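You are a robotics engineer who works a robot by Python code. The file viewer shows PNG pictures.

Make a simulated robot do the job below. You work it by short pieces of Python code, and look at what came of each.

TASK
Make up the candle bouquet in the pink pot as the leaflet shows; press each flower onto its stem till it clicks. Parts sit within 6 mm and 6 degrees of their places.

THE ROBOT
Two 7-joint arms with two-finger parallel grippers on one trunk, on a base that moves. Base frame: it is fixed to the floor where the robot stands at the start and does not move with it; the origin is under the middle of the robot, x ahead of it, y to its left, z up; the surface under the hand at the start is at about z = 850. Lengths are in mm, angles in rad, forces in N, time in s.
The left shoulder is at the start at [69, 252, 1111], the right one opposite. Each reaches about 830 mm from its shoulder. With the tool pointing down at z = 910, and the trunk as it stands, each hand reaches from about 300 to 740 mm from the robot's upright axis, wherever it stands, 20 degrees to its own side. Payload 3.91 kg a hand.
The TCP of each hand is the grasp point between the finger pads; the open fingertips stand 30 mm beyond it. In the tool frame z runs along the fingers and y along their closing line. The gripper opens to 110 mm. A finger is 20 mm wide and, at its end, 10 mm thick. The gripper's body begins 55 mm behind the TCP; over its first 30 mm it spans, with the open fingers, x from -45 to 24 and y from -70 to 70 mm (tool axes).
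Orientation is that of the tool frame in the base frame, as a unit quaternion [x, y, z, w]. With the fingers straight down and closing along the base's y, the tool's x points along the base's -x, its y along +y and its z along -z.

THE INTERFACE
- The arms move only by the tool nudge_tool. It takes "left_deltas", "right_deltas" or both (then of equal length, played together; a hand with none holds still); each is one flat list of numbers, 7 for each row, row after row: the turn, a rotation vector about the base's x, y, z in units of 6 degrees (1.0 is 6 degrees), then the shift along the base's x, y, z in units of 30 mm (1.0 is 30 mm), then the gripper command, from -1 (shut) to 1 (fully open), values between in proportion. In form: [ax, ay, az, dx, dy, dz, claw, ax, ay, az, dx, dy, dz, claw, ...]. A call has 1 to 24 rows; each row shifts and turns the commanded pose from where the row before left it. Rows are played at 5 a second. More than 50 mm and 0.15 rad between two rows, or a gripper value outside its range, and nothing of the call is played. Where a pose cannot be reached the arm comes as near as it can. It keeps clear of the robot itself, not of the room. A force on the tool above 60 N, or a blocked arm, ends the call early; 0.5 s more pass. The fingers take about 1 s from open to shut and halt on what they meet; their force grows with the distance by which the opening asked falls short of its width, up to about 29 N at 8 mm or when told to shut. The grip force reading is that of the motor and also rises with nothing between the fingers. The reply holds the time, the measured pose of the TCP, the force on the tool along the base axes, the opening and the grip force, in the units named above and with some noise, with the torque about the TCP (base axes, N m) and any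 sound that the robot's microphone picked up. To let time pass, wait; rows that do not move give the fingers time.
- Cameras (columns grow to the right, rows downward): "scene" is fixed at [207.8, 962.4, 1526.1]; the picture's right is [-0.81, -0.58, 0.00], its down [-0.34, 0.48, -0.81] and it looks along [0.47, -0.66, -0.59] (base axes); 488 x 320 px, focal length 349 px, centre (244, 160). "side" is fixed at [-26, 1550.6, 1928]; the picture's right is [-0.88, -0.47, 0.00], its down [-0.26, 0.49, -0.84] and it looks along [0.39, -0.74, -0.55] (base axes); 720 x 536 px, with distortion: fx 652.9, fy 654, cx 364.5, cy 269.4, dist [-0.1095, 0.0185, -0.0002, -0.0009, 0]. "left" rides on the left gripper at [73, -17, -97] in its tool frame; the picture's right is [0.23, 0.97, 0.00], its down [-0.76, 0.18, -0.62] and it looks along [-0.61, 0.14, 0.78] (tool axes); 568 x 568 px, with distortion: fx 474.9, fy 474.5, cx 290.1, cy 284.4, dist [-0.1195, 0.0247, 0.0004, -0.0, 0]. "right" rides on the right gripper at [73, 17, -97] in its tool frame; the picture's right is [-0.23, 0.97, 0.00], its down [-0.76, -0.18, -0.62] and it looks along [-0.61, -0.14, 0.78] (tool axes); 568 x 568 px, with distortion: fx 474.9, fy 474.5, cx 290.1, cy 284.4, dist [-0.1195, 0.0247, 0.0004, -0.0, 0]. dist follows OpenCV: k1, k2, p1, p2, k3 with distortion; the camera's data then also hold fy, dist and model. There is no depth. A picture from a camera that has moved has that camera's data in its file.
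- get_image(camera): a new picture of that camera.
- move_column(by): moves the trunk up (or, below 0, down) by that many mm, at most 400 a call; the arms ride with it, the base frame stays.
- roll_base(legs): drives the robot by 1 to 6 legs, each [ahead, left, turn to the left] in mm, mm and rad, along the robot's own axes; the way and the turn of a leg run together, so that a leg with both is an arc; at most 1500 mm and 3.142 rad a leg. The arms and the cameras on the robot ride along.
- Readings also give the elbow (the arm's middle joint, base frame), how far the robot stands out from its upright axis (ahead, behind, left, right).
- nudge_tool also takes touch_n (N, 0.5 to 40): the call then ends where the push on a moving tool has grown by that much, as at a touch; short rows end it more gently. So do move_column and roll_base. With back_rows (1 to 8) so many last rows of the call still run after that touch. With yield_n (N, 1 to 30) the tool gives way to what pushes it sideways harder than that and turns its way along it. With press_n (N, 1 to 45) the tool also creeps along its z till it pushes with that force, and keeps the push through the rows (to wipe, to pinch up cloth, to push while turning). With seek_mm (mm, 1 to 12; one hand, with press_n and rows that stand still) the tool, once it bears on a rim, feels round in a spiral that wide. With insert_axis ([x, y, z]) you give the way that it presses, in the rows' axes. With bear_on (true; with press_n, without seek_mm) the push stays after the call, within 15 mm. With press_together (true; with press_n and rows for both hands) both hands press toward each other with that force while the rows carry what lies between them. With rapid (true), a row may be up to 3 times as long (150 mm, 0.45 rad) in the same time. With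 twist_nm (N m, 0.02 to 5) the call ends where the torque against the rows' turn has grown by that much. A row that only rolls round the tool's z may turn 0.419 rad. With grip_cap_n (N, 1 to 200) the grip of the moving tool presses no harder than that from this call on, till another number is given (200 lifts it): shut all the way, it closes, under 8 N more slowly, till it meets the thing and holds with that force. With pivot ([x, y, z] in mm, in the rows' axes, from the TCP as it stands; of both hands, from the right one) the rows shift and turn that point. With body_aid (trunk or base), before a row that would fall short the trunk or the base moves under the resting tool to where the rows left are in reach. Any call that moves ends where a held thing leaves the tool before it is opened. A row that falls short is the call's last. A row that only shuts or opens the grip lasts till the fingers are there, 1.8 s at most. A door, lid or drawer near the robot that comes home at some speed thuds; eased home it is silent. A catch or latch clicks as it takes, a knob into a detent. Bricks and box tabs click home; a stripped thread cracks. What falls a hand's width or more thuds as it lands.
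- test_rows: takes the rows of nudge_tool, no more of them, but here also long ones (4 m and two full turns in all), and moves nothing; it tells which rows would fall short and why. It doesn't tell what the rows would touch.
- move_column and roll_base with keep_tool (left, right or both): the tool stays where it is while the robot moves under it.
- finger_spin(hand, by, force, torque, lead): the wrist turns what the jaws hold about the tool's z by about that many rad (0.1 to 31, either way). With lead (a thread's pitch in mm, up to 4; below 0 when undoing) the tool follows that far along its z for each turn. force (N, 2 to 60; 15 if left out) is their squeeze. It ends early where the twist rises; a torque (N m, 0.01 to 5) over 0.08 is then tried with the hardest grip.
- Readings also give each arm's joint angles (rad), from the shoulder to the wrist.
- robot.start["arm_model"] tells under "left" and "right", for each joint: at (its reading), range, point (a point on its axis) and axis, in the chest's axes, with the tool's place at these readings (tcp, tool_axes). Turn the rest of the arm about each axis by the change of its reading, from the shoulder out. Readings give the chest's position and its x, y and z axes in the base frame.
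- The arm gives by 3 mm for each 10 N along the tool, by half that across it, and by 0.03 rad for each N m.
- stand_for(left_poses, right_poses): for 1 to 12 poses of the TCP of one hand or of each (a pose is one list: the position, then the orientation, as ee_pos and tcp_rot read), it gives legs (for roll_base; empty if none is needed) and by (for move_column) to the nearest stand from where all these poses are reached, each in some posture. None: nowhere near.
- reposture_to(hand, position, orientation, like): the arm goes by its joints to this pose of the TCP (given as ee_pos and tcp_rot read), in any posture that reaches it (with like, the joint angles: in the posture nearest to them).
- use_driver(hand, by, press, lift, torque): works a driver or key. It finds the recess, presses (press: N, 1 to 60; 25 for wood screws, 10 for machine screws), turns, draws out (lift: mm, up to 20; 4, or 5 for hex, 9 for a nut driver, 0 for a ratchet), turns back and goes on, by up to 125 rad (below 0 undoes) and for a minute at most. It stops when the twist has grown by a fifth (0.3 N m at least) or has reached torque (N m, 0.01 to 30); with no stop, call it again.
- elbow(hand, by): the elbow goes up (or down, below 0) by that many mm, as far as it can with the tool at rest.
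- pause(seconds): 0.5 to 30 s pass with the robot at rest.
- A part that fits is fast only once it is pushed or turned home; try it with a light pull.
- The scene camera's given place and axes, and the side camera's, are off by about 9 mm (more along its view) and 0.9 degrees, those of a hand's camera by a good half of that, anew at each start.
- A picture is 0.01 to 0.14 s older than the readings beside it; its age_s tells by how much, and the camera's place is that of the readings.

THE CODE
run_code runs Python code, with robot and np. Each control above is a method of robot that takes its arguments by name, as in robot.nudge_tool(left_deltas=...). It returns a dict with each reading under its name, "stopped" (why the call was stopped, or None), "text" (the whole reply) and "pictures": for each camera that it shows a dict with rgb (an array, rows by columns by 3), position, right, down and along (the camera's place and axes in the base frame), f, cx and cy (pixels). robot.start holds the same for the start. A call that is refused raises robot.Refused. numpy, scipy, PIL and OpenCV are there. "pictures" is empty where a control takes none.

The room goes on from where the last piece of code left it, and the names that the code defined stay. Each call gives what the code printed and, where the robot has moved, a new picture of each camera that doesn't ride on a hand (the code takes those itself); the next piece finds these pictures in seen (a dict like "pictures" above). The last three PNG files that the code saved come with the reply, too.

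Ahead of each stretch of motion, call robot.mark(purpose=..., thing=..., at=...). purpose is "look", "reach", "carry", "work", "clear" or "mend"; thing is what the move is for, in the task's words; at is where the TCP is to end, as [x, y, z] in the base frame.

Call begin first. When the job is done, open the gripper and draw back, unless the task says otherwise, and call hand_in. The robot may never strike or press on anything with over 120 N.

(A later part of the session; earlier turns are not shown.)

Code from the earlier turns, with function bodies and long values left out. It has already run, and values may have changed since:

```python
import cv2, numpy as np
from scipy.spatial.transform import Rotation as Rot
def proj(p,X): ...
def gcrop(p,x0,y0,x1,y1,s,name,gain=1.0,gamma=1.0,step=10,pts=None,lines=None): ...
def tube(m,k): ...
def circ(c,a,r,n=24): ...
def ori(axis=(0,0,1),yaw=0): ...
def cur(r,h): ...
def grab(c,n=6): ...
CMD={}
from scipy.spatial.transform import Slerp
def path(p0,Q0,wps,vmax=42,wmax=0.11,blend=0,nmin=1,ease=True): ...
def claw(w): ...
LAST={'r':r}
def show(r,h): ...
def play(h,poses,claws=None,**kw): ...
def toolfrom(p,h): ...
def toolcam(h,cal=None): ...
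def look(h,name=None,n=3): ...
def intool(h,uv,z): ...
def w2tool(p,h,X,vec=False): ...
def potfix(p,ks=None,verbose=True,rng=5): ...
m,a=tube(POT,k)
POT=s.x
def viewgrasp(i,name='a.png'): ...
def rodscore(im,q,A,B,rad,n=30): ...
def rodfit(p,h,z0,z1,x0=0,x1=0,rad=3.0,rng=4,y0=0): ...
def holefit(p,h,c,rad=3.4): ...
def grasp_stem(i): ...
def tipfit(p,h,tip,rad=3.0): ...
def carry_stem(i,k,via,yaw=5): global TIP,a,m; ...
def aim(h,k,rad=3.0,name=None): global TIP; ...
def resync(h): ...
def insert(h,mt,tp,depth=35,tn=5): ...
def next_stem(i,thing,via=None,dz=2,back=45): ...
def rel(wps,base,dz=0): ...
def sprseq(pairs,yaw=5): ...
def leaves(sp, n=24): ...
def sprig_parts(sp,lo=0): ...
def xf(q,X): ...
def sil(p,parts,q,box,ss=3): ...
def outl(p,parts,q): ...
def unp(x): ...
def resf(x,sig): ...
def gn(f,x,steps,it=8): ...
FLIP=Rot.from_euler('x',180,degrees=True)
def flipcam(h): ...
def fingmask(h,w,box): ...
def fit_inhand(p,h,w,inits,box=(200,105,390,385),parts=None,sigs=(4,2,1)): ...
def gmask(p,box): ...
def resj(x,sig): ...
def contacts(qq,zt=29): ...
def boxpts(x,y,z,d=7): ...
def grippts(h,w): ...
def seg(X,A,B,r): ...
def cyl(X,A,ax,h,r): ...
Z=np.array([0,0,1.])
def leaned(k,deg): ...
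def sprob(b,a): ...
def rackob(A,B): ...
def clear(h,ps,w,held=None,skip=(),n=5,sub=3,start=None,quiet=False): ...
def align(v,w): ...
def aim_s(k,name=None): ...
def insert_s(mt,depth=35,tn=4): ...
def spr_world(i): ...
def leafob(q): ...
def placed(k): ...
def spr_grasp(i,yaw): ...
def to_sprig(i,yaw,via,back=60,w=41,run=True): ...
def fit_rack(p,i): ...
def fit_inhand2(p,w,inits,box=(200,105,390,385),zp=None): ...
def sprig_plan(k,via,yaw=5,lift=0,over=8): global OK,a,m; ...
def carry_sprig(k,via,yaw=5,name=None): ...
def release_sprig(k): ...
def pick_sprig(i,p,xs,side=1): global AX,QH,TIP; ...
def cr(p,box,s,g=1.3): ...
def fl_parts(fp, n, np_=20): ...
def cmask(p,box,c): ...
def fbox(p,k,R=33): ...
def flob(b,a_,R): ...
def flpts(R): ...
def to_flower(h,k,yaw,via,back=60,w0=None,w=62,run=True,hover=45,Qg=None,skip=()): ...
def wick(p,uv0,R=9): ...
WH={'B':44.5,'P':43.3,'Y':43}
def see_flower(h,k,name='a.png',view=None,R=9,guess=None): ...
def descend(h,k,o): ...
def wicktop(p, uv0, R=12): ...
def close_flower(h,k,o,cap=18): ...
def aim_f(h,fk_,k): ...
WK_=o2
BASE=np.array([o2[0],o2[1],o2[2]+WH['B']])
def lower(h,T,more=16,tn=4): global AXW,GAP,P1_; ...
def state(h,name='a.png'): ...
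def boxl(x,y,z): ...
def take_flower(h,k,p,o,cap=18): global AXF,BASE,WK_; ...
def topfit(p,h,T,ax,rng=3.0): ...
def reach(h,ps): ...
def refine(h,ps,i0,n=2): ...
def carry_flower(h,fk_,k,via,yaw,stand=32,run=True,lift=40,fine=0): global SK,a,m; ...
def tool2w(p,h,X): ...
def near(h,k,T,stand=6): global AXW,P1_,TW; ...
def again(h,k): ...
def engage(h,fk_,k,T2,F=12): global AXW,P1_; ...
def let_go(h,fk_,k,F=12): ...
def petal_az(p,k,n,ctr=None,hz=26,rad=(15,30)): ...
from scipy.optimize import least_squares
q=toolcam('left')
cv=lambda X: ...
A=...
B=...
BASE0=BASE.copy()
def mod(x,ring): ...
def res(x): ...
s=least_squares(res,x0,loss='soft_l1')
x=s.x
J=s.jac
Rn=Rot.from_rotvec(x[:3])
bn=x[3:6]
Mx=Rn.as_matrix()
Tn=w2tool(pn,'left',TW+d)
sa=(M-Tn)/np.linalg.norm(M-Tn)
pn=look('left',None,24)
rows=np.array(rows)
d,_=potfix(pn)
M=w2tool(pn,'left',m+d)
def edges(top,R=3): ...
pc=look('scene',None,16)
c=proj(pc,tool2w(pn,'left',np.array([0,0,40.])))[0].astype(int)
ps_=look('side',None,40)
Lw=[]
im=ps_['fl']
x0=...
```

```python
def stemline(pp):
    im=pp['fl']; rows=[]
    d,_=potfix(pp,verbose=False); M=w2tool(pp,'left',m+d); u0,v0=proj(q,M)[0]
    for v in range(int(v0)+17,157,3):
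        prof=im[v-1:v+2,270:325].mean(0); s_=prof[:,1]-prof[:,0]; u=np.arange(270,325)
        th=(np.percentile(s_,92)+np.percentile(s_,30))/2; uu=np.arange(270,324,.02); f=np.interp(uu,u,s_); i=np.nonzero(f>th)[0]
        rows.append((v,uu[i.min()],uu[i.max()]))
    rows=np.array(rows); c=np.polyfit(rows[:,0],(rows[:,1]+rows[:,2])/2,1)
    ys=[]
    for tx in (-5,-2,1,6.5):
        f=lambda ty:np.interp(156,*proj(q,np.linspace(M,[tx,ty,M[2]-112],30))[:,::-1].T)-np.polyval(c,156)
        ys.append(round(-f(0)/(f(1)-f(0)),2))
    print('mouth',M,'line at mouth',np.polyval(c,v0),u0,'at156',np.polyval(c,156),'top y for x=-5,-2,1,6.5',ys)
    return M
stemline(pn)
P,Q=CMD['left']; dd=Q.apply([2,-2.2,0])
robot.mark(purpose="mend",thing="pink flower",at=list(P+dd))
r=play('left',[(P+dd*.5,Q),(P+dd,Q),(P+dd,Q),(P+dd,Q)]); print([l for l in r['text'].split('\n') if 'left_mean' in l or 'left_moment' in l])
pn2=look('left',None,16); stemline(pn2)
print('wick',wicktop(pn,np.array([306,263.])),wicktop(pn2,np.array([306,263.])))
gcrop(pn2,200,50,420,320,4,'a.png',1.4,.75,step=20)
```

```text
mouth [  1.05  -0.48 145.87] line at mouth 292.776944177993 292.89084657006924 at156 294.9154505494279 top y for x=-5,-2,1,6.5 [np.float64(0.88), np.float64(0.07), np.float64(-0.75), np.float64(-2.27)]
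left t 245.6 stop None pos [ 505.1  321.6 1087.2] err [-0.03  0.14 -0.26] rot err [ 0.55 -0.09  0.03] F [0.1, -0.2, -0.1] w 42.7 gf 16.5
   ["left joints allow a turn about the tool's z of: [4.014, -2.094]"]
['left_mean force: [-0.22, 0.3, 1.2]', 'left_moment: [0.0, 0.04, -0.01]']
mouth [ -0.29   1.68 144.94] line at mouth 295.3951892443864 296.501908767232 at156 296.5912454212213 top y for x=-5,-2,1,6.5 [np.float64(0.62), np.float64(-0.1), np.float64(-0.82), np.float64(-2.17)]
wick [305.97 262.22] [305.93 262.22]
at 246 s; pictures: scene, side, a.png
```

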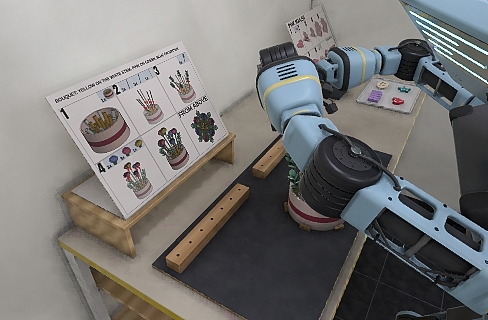

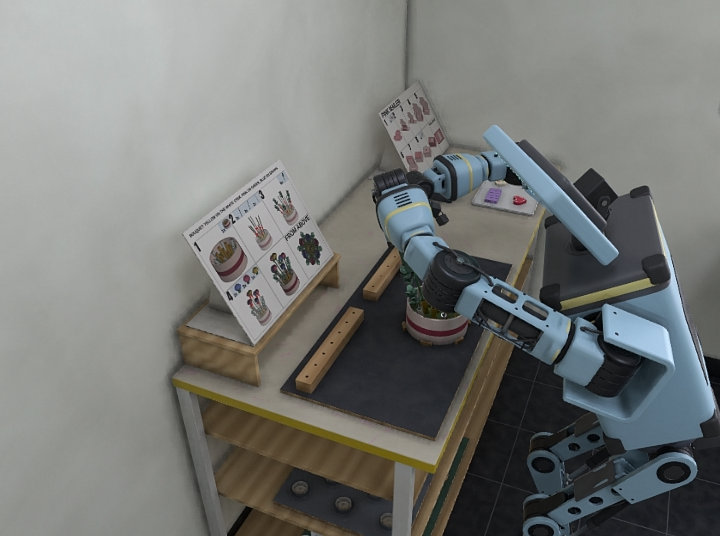

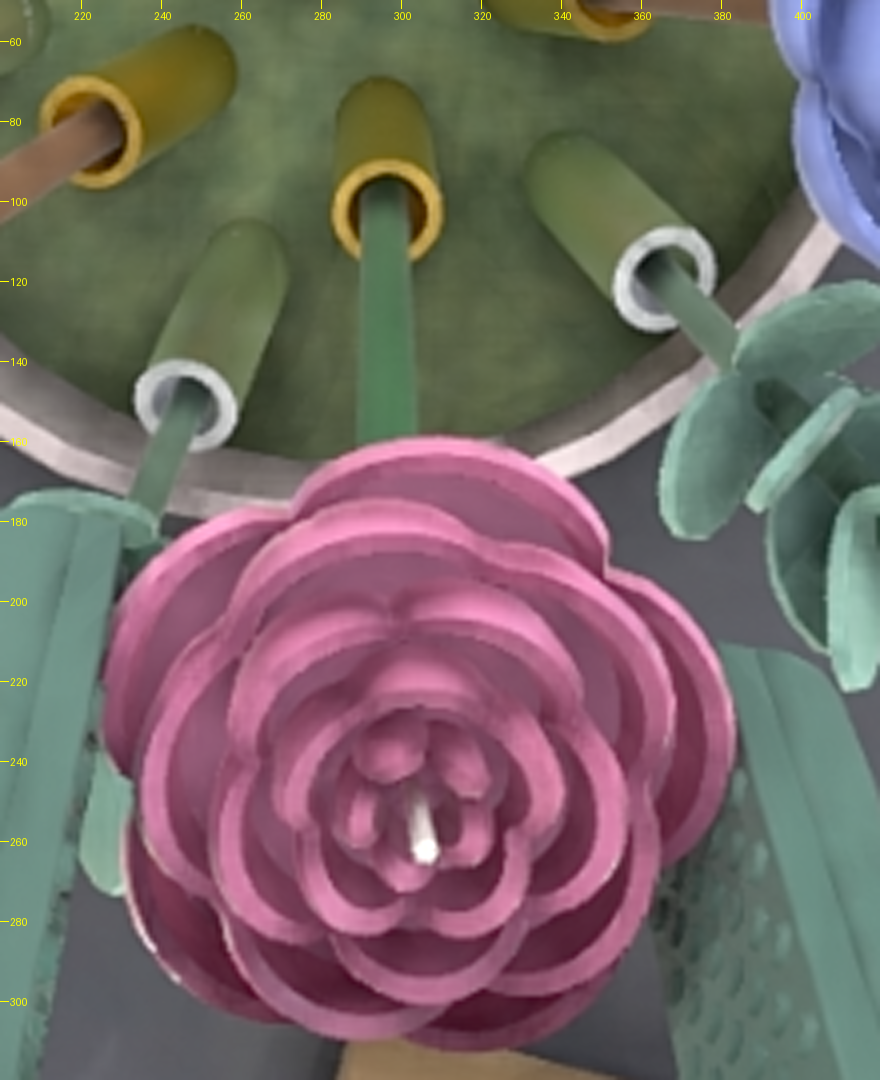

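```python
BASE=bn.copy(); AXF=Rn.apply(Z); WK_=bn+Rn.apply([0,0,-43.3]); S_t=np.array([-3.8,0.6,33.0])
print('depth',(BASE-S_t)@AXF,'radial',np.linalg.norm(np.cross(BASE-S_t,AXF)))
d,_=potfix(pn2,verbose=False)
want=w2tool(pn2,'left',m+d+a*112); print('stem top at rest in tool',want,'tube axis top',w2tool(pn2,'left',m+d+tube(POT,'TE')[1]*112))
P,Q=CMD['left']; Qm=Slerp([0,1],Rot.concatenate([toolfrom(grab('left',1),'left')[1],cur(LAST['r'],'left')[1]]))(0.5); CMD['left']=(P,Qm)
Qn=align(Qm.apply(AXF),-a)*Qm; Qn=Qn*Rot.from_rotvec([0,np.radians(1.0),0])
print('turn',np.degrees((Qn*Qm.inv()).as_rotvec()),'flower axis after',Qn.apply(AXF),-a)
S0=P+Qm.apply(S_t); S1=P+Qm.apply(want*[1,1,0]+[0,0,S_t[2]])+a*0.5; print(S0,S1)
sl=Slerp([0,1],Rot.concatenate([Qm,Qn])); ps=[(S0+(S1-S0)*t-sl(t).apply(S_t),sl(t)) for t in (0.07,0.2,0.37,0.55,0.73,0.87,0.96,1)]
held=BASE+align(Z,AXF).apply(FLIP.apply(flpts(24)))
clear('left',ps+[(ps[-1][0]-a*7,Qn)],54,held,n=6,skip=[('held','stemTE')]); reach('left',ps+[(ps[-1][0]-a*10,Qn),(ps[-1][0]-Qn.apply([0,0,50]),Qn)]); print(ps[-1][0])
```

```text
depth 9.436912152336031 radial 0.31896179158550547
stem top at rest in tool [-0.44  2.36 32.94] tube axis top [ 0.76  1.71 32.95]
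turn [-4.13 17.   -1.78] flower axis after [-0.24 -0.16 -0.96] [-0.22 -0.15 -0.96]
[ 501.38  317.55 1054.68] [ 498.03  319.06 1055.75]
clear [('finger-onTD', 9.6, 8), ('finger-spTe', 18.7, 8), ('finger-stemTE', 21.8, 0), ('finger-onTF', 22.8, 8), ('held-onTD', 26.1, 8), ('held-onTF', 26.2, 8)]
reach 10 left hand would fall short: row 6, 7, 8, 9, 10 (row 6: the arm would meet the robot's body; short by 2.0 mm and 0.087 rad; no clear posture reaches the last pose from here; it does with the base 100.0 mm ahead and 0.0 to the left;
[ 511.31  324.97 1085.62]
at 246 s; pictures: scene, side
```

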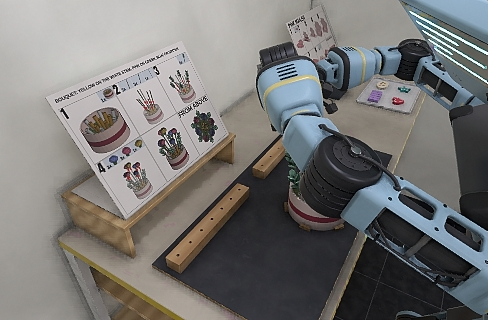

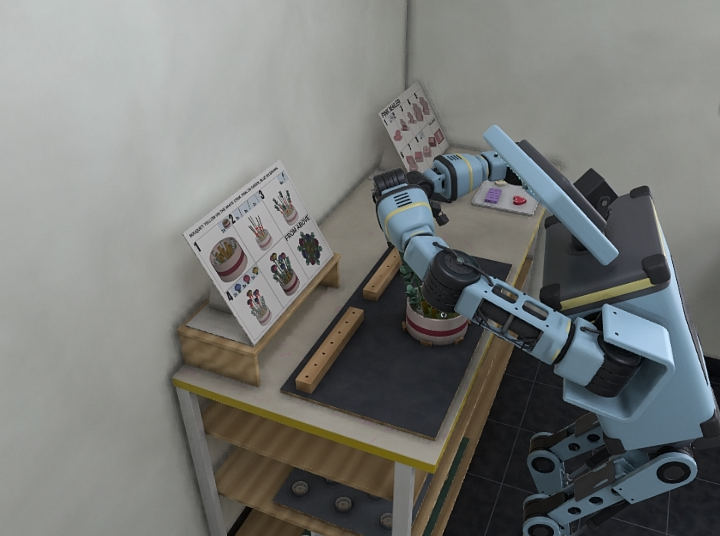

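```python
def swing(spin,extra=1.0,n=10):
    Qn=align(Qm.apply(AXF),-a)*Qm; Qn=Qn*Rot.from_rotvec([0,np.radians(extra),0]); sl=Slerp([0,1],Rot.concatenate([Qm,Qn]))
    ts=(1-np.cos(np.pi*np.arange(1,n+1)/n))/2*0.6+0.4*np.arange(1,n+1)/n; out=[]
    for t in ts:
        Qi=Rot.from_rotvec(a*np.radians(spin)*t)*sl(t); out.append((S0+(S1-S0)*t-Qi.apply(S_t),Qi))
    return out
for spin in (-40,-20,15,30,45,60):
    ps=swing(spin); Pn,Qn=ps[-1]; print('spin',spin,'tool z',Qn.apply(Z))
    clear('left',ps+[(Pn-a*7,Qn)],54,held,n=3,skip=[('held','stemTE')]); reach('left',ps+[(Pn-a*10,Qn),(Pn-Qn.apply([0,0,35]),Qn)])
```

```text
spin -40 tool z [-0.47 -0.   -0.88]
clear [('finger-onTD', 14.5, 3), ('finger-stemTE', 21.8, 0), ('finger-spTe', 25.9, 10)]
reach 12 left hand would fall short: row 6, 7, 8, 9, 12 (row 6: the arm would meet the robot's body; short by 1.0 mm and 0.105 rad; no clear posture reaches the last pose from here; it does with the base 100.0 mm ahead and 0.0 to the left;
spin -20 tool z [-0.5  -0.1  -0.86]
clear [('finger-onTD', 9.5, 10), ('finger-stemTE', 21.8, 0), ('finger-spTe', 22.4, 10)]
reach 12 left hand would fall short: row 6, 7, 12 (row 6: the arm would meet the robot's body; short by 1.0 mm and 0.07 rad; no clear posture reaches the last pose from here; it does with the base 100.0 mm ahead and 0.0 to the left; it doe
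spin 15 tool z [-0.47 -0.27 -0.84]
clear [('finger-onTD', 12.3, 10), ('finger-onTF', 15.6, 10), ('finger-spTe', 18.3, 10)]
reach 12 left hand would fall short: row 12 (row 12: the arm would meet the robot's body; short by 38.0 mm and 0.0 rad; no clear posture reaches the last pose from here; it does with the base 100.0 mm ahead and 0.0 to the left; it does wit
spin 30 tool z [-0.43 -0.34 -0.84]
clear [('finger-onTF', 11.9, 10), ('finger-onTD', 14.3, 10), ('finger-spTe', 20.4, 10)]
reach 12 left hand would fall short: row 12 (row 12: the arm would meet the robot's body; short by 10.0 mm and 0.0 rad; the last pose is in reach with the trunk moved by 50.0 mm; with body_aid the robot looks for a place from which the row
spin 45 tool z [-0.37 -0.39 -0.84]
clear [('finger-onTF', 10.4, 10), ('finger-onTD', 14.6, 0), ('finger-spTd', 20.1, 10)]
reach 12 every row is in reach
spin 60 tool z [-0.3  -0.43 -0.85]
clear [('finger-onTF', 8.0, 10), ('finger-onTD', 14.6, 0), ('finger-spTd', 21.1, 10)]
reach 12 every row is in reach
at 246 s; pictures: scene, side
```

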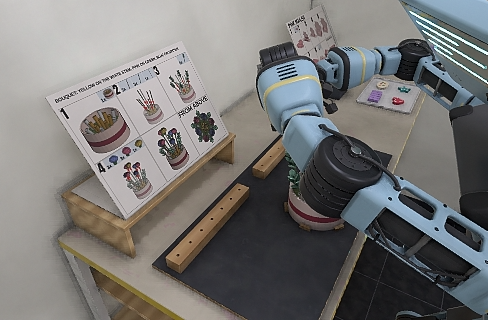

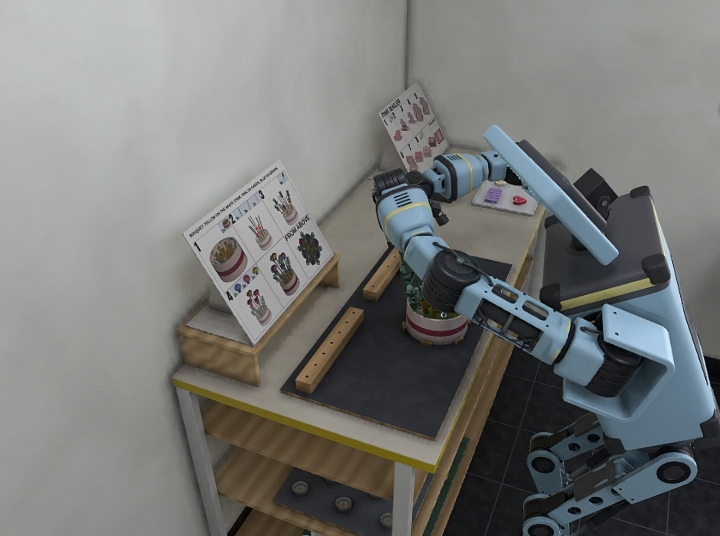

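```python
ps=swing(45,1.0,12); Pn,Qn=ps[-1]
ok=reach('left',ps+[(Pn-a*10,Qn),(Pn+a*20,Qn),(Pn+a*45,Qn)])
if ok:
    robot.mark(purpose="mend",thing="pink flower",at=list(Pn))
    r=play('left',ps+[ps[-1]],-1,grip_cap_n=200); print([l for l in r['text'].split('\n') if 'left_mean' in l or 'left_moment' in l or 'elbow' in l])
    pn3=look('left',None,12); print('wick',wicktop(pn3,np.array([306,263.])))
    d,_=potfix(pn3); M=w2tool(pn3,'left',m+d); sa=(M-S_t)/np.linalg.norm(M-S_t); print('mouth',M,'dist',np.linalg.norm(M-S_t),'stem dir',sa,'flower axis',AXF,'rest top',w2tool(pn3,'left',m+d+a*112))
    gcrop(pn3,0,0,568,440,2,'a.png',1.4,.75,step=20,pts=[proj(q,M)[0]])
    gcrop(pn3,215,145,395,320,6,'b.png',1.5,.8,step=10,pts=np.vstack([proj(q,bn+Rn.apply(mod(x[6+3*j:9+3*j],0))) for j in range(3)]))
```

```text
reach 15 every row is in reach
left t 248.5 stop None pos [ 508.9  330.  1084.6] err [ 0.1   0.98 -0.96] rot err [-0.11 -0.31 -0.06] F [-0.6, 0.3, -1.3] w 42.8 gf 27.4
   ["left joints allow a turn about the tool's z of: [4.712, -1.396]"]
['left_moment: [-0.02, -0.02, -0.02]', 'left_elbow: [323.7, 570.2, 1184.2]', 'right_elbow: [383.7, -143.1, 1164.6]']
wick [306.15 262.4 ]
pot shift [0.65 0.07 0.83] [('T0', 179, [0.3, -0.1]), ('TA', 87, [-0.1, 0.1]), ('TD', 60, [-0.0, -0.6]), ('Tf', 198, [-0.1, 0.2])]
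mouth [-37.27   4.03 141.14] dist 113.25111064998424 stem dir [-0.3   0.03  0.95] flower axis [-0.28  0.03  0.96] rest top [-3.74  0.21 34.34]
at 249 s; pictures: scene, side, a.png, b.png
```

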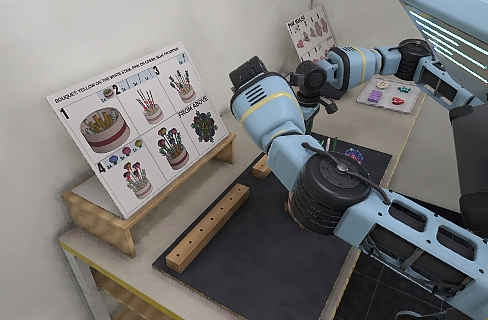

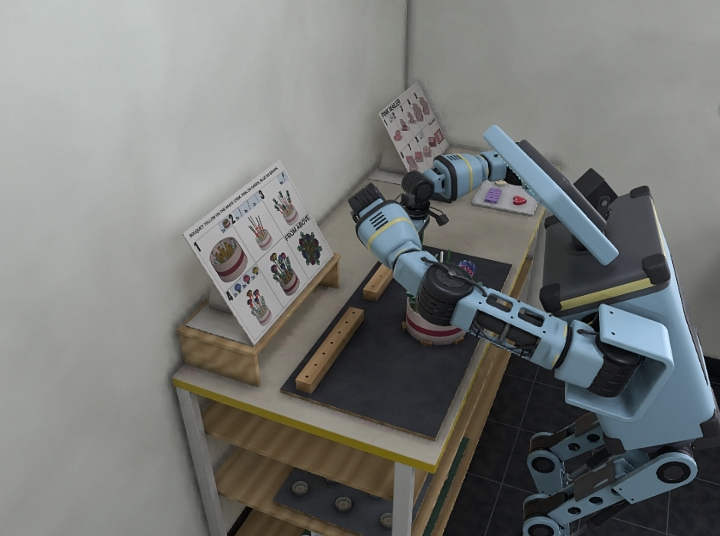

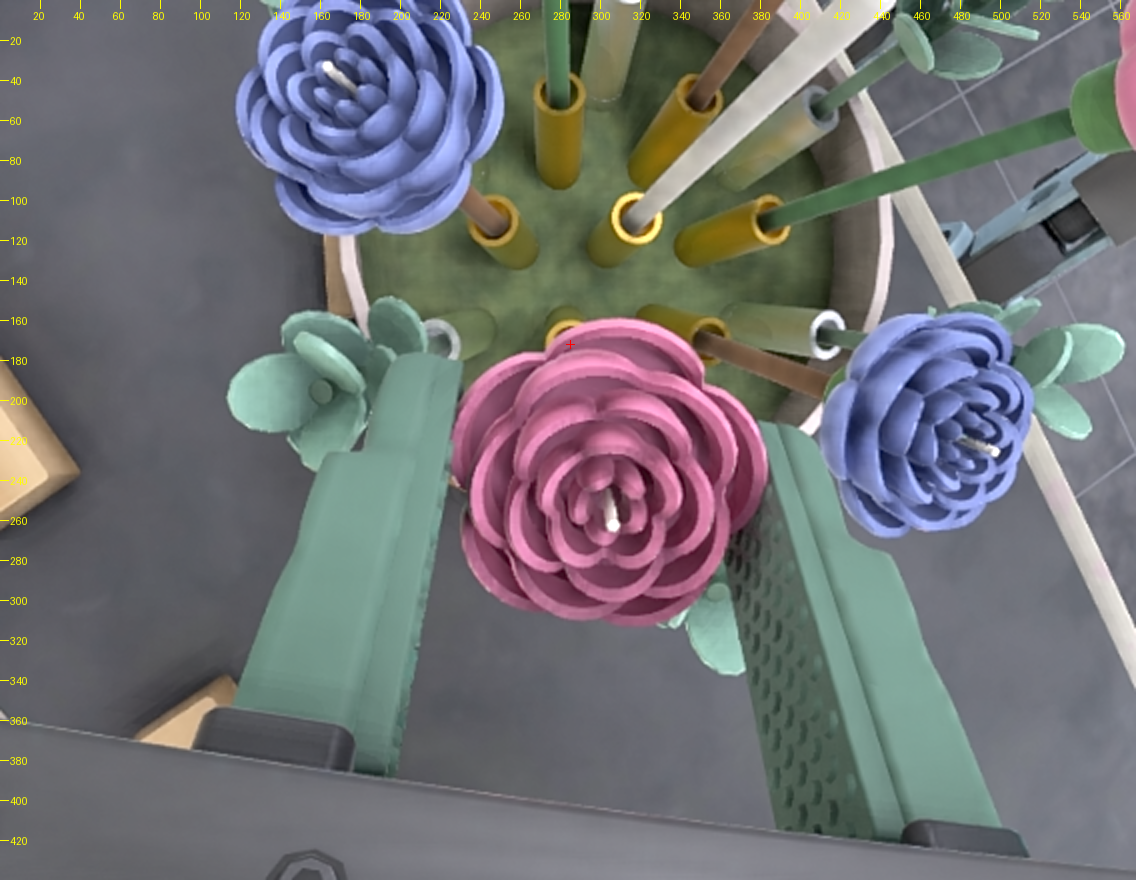

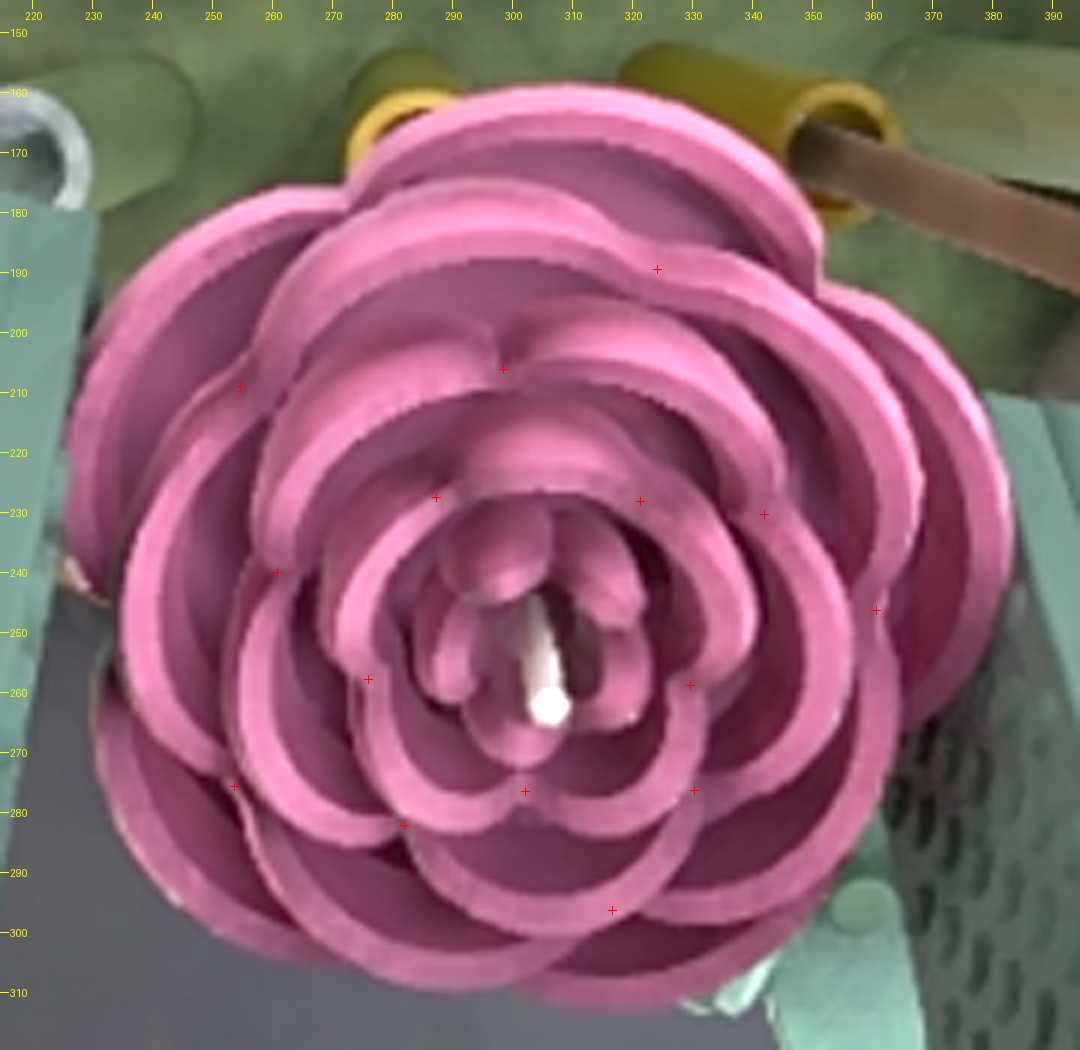

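```python
resync('left'); P,Q=CMD['left']; P1_=P+a*8.2; AXW=-a
robot.mark(purpose="work",thing="pink flower",at=list(P-a*5))
r=play('left',[CMD['left']]*8,press_n=12,insert_axis=[float(v) for v in -a]); snap='snap' in r['text']; print([l for l in r['text'].split('\n') if 'left_mean' in l or 'left_moment' in l])
CMD['left']=(CMD['left'][0],Q)
pn4=look('left',None,12); print('wick',wicktop(pn4,np.array([306,263.])))
d,_=potfix(pn4); M=w2tool(pn4,'left',m+d); print('mouth',M,'socket depth',112-(M-BASE)@AXF,'snap',snap)
gcrop(pn4,100,0,520,400,2,'a.png',1.4,.75,step=20,pts=[proj(q,M)[0]])
```

```text
left t 250.4 stop None pos [ 507.2  330.  1079.5] err [-2.67 -0.25 -5.89] rot err [-0.29 -0.61  0.2 ] F [3.3, 2.4, 12.1] w 42.8 gf 28.4
   ["left joints allow a turn about the tool's z of: [4.712, -1.396]", 'heard: snap']
['left_mean force: [2.68, 1.68, 9.04]', 'left_moment: [-0.04, -0.03, 0.08]']
wick [306.22 261.65]
pot shift [-0.46 -0.39  0.44] [('T0', 182, [0.1, -0.3]), ('TA', 90, [-0.1, 0.1]), ('TC', 57, [0.4, 0.1]), ('TD', 60, [-0.3, -0.6]), ('Tf', 210, [-0.0, 0.2])]
mouth [-34.87   4.08 135.44] socket depth 14.334189410805578 snap True
at 250 s; pictures: scene, side, a.png
```

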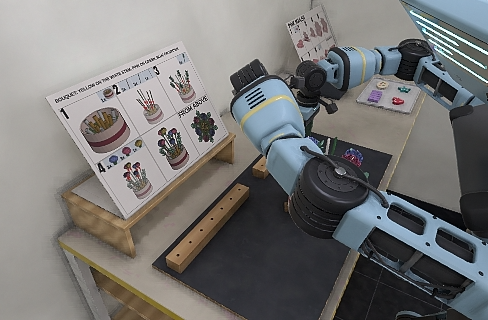

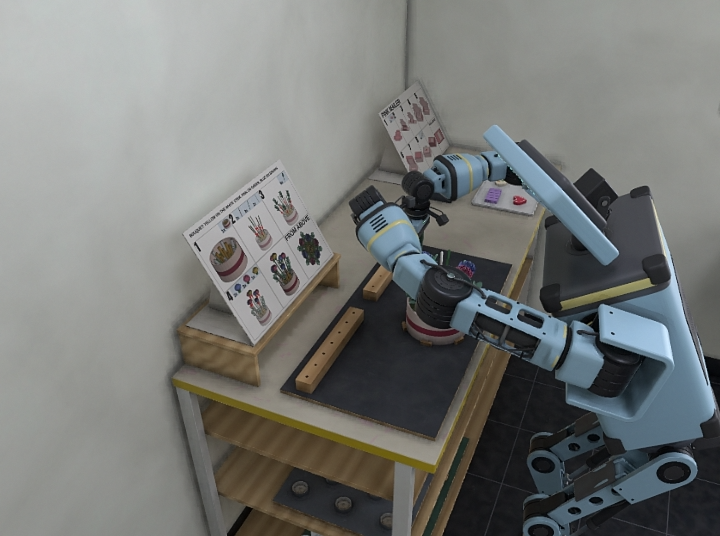

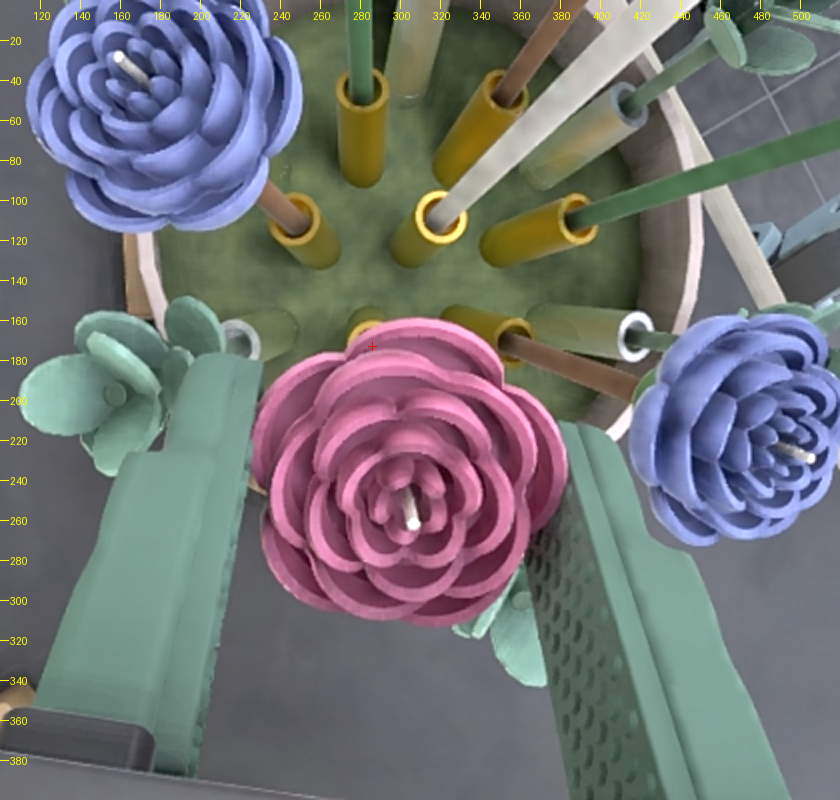

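```python
let_go('left','P2','TE'); resync('left')
P,Q=CMD['left']; Qe=ori(yaw=25); sl=Slerp([0,1],Rot.concatenate([Q,Qe]))
ps=path(P,Q,[(P+a*45,Q),(np.array([510,440,1135.]),sl(.55)),(np.array([470,560,1100.]),Qe)],blend=15)
print(len(ps)); clear('left',ps[:2],54,n=3,skip=['onTE']); clear('left',ps[2:],60,n=3,start=ps[1]); reach('left',ps)
```

```text
left t 251.1 stop None pos [ 507.6  330.3 1079.8] err [0.4 0.3 0.3] rot err [-0.39 -0.41  0.18] F [-0.1, 0.8, -1.1] w 54.1 gf 0.0
   ["left joints allow a turn about the tool's z of: [4.712, -1.396]"]
after release wick [ 2.13 -2.45  0.6 ] was [ 6.03 -0.25  0.6 ]
10
clear [('finger-onTF', 16.4, 0), ('finger-stemTE', 23.4, 0), ('finger-onTD', 25.7, 0)]
clear [('finger-onTE', 19.5, 0), ('finger-stemTE', 50.0, 0), ('finger-onTF', 54.6, 0)]
reach 10 every row is in reach
at 251 s; pictures: scene, side, c.png
```

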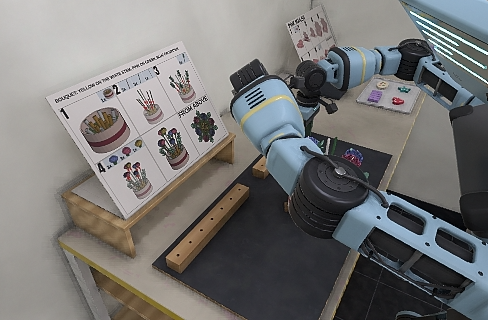

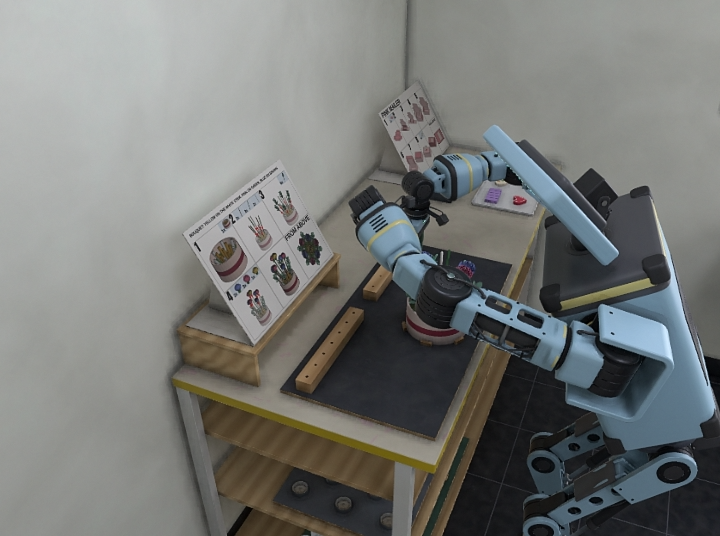

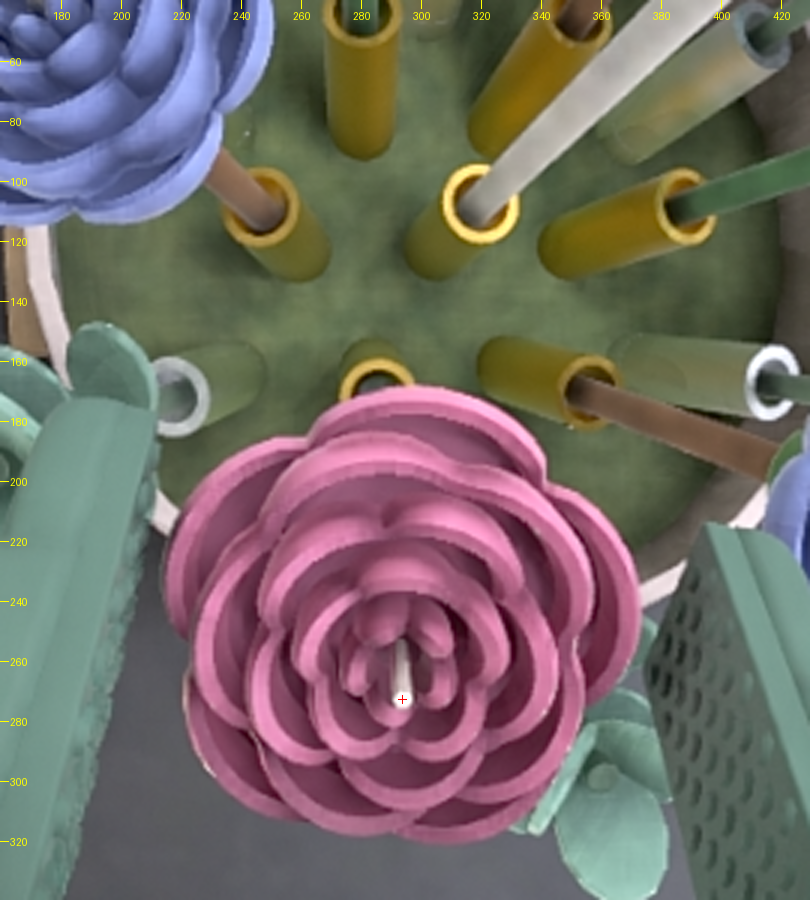

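```python
P,Q=CMD['left']; Qe=ori(yaw=30); sl=Slerp([0,1],Rot.concatenate([Q,Qe])); E=np.array([450,640,1000.])
ps=path(P,Q,[(P+a*45+Q.apply([0,-2,0]),Q),(np.array([508,440,1130.]),sl(.55)),(E,Qe)],blend=15)
c0=clear('left',ps[:2],64,n=3,skip=['onTE']); c1=clear('left',ps[2:],100,n=3,start=ps[1])
if reach('left',ps) and min(c0,c1)>5:
    robot.mark(purpose="clear",thing="pink flower",at=list(E))
    r=play('left',ps,[claw(64)]*3+[claw(80)]*(len(ps)-3))
p,o=see_flower('right','P3'); print(petal_az(p,'P3',5))
pc=look('scene',None,16); gcrop(pc,275,110,385,240,8,'b.png',1.4,.75,step=10)
ps_=look('side',None,16); gcrop(ps_,385,230,495,355,8,'c.png',1.6,.7,step=10)
```

```text
clear [('finger-onTF', 14.6, 0), ('finger-onTD', 25.3, 0), ('finger-spTd', 26.9, 0)]
clear [('finger-onTE', 28.6, 0), ('finger-onTF', 53.0, 0), ('finger-stemTE', 59.1, 1)]
reach 13 every row is in reach
left t 254.1 stop None pos [ 449.6  641.2 1000.3] err [-0.4  1.2  0.3] rot err [-0.19 -0.17 -0.09] F [-0.2, -0.9, -0.2] w 80.1 gf 0.1
   ["left joints allow a turn about the tool's z of: [4.189, -1.745]"]
wick pred [ 0.7   0.13 43.76] seen [ 1.15  1.33 43.76] [294.71 206.58]
(np.float64(8.990924629796654), np.float64(1.151388238493948), np.float64(22.473818829210824))
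at 254 s; pictures: scene, side, a.png, b.png, c.png
```

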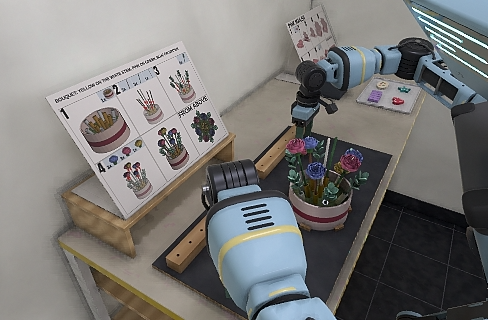

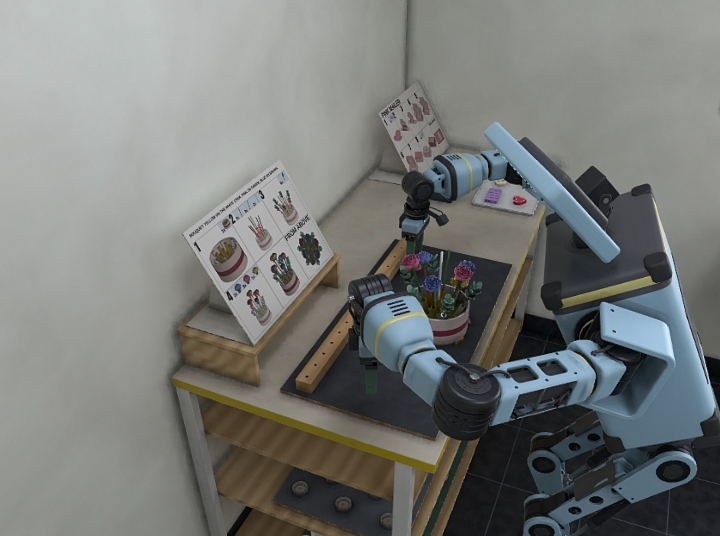

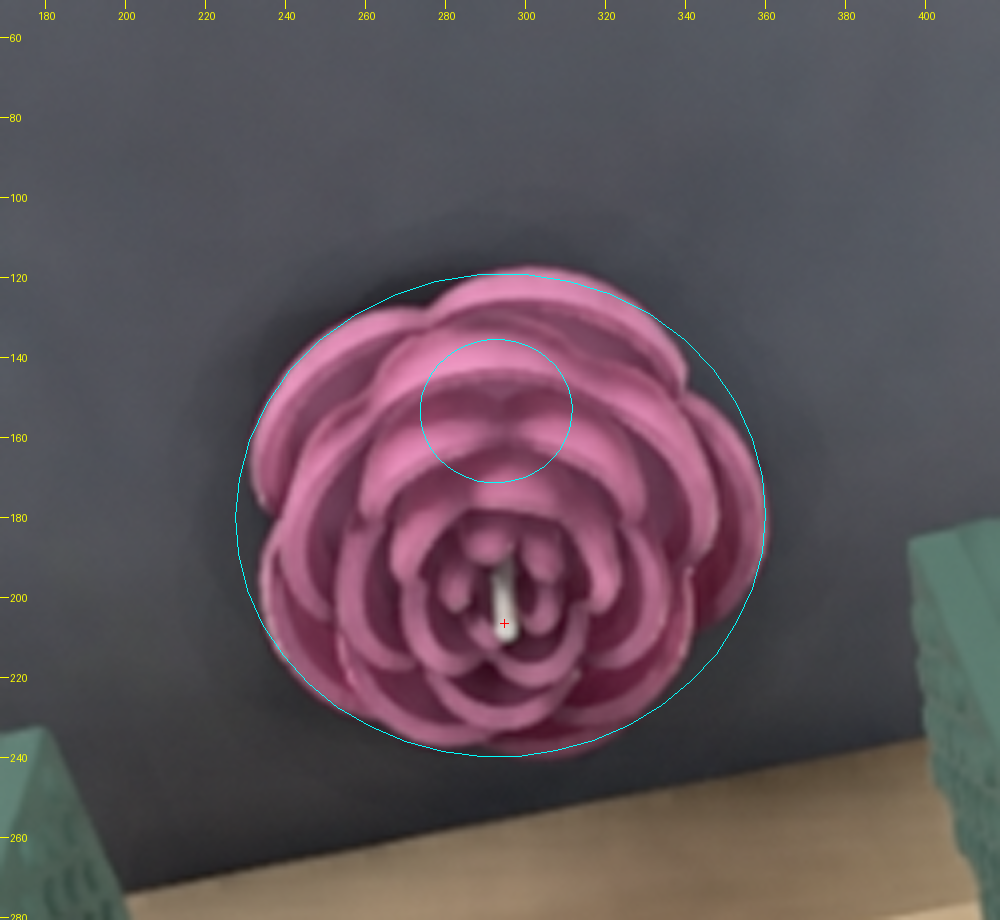

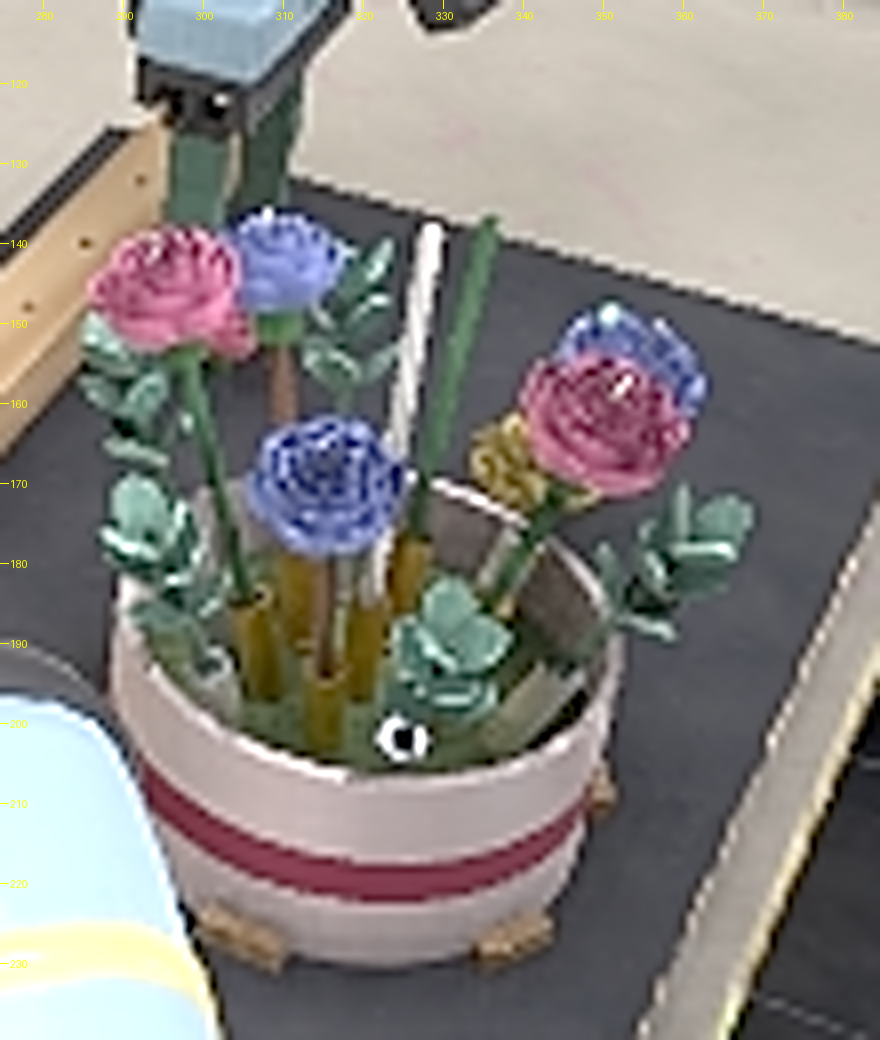

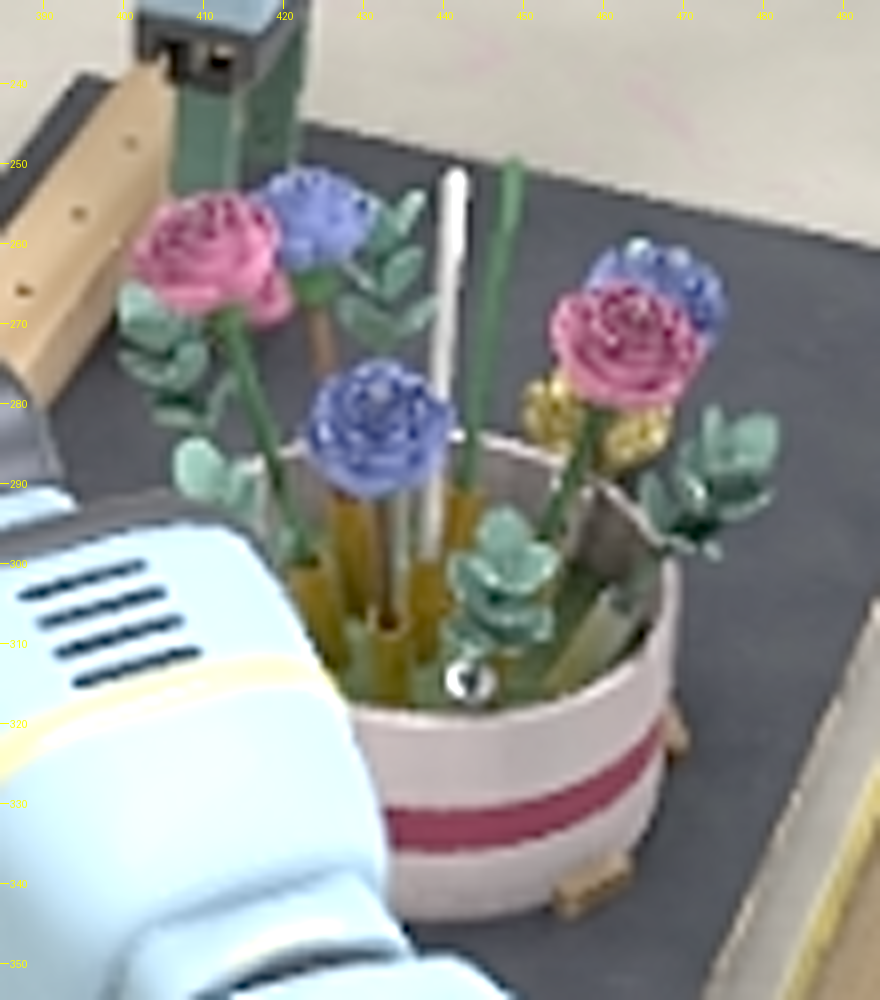

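```python
q=toolcam('right')
o=intool('right',(295.2,208.3),o[2]); print(o); resync('right')
p,o=descend('right','P3',o); o=intool('right',wicktop(p,proj(q,o)[0]),o[2]); print('before closing',o)
p,o2,r=close_flower('right','P3',o,28)
z=(cur(r,'right')[0][2]+toolfrom(grab('right',1),'right')[0][2])/2-861; print('tcp over mat',z)
o2=intool('right',proj(q,o2)[0],z-WH['P']); WK_=o2; BASE=np.array([o2[0],o2[1],z]); AXF=Z.copy(); print('base',BASE); resync('right')
for yaw in (5,-10,20):
    print('yaw',yaw)
    carry_flower('right','P3','TC',[(570,85,1030,0.3),(490,145,1098,0.8)],yaw,stand=34,run=False)
```

```text
[ 0.5   1.34 43.76]
right t 255.6 stop None pos [598.3  80.3 904.6] err [ 1.25  0.23 -0.51] rot err [ 0.21  0.35 -0.07] F [0.6, 0.0, -0.2] w 62.4 gf 0.1
   ["right joints allow a turn about the tool's z of: [2.094, -3.84]"]
wick pred [ 0.53 -0.74  0.87] seen [0.8  0.03 0.87] [292.91 293.39]
before closing [0.21 0.05 0.87]
right t 256.6 stop None pos [597.1  80.1 905.7] err [0.05 0.03 0.59] rot err [ 0.22  0.24 -0.07] F [0.7, 0.1, -0.2] w 43.5 gf 29.2
   ["right joints allow a turn about the tool's z of: [2.094, -3.84]"]
after closing wick [ 0.77 -0.16  0.87] [292.18 293.64]
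tcp over mat 44.83039024397317
base [ 0.24 -0.28 44.83]
yaw 5
clear [('held-rackR', 24.7, 0), ('held-stemTC', 33.7, 12), ('finger-rackR', 38.3, 0), ('finger-stemT0', 52.2, 12)]
clear [('held-onTD', 27.6, 0), ('held-onTB', 27.6, 0), ('finger-onTD', 28.0, 0)]
reach 14 every row is in reach
yaw -10
clear [('held-rackR', 24.7, 0), ('held-stemTC', 33.7, 12), ('finger-rackR', 38.3, 0), ('finger-stemT0', 51.2, 12)]
clear [('finger-onTD', 20.2, 0), ('held-onTD', 27.4, 0), ('held-onTB', 27.6, 0)]
reach 14 every row is in reach
yaw 20
clear [('held-rackR', 24.7, 0), ('held-stemTC', 33.7, 12), ('finger-rackR', 38.3, 0), ('finger-stemT0', 51.1, 12)]
clear [('finger-onTB', 20.1, 0), ('held-onTB', 27.4, 0), ('held-onTD', 27.7, 0)]
reach 14 every row is in reach
at 257 s; pictures: scene, side, a.png, b.png
```

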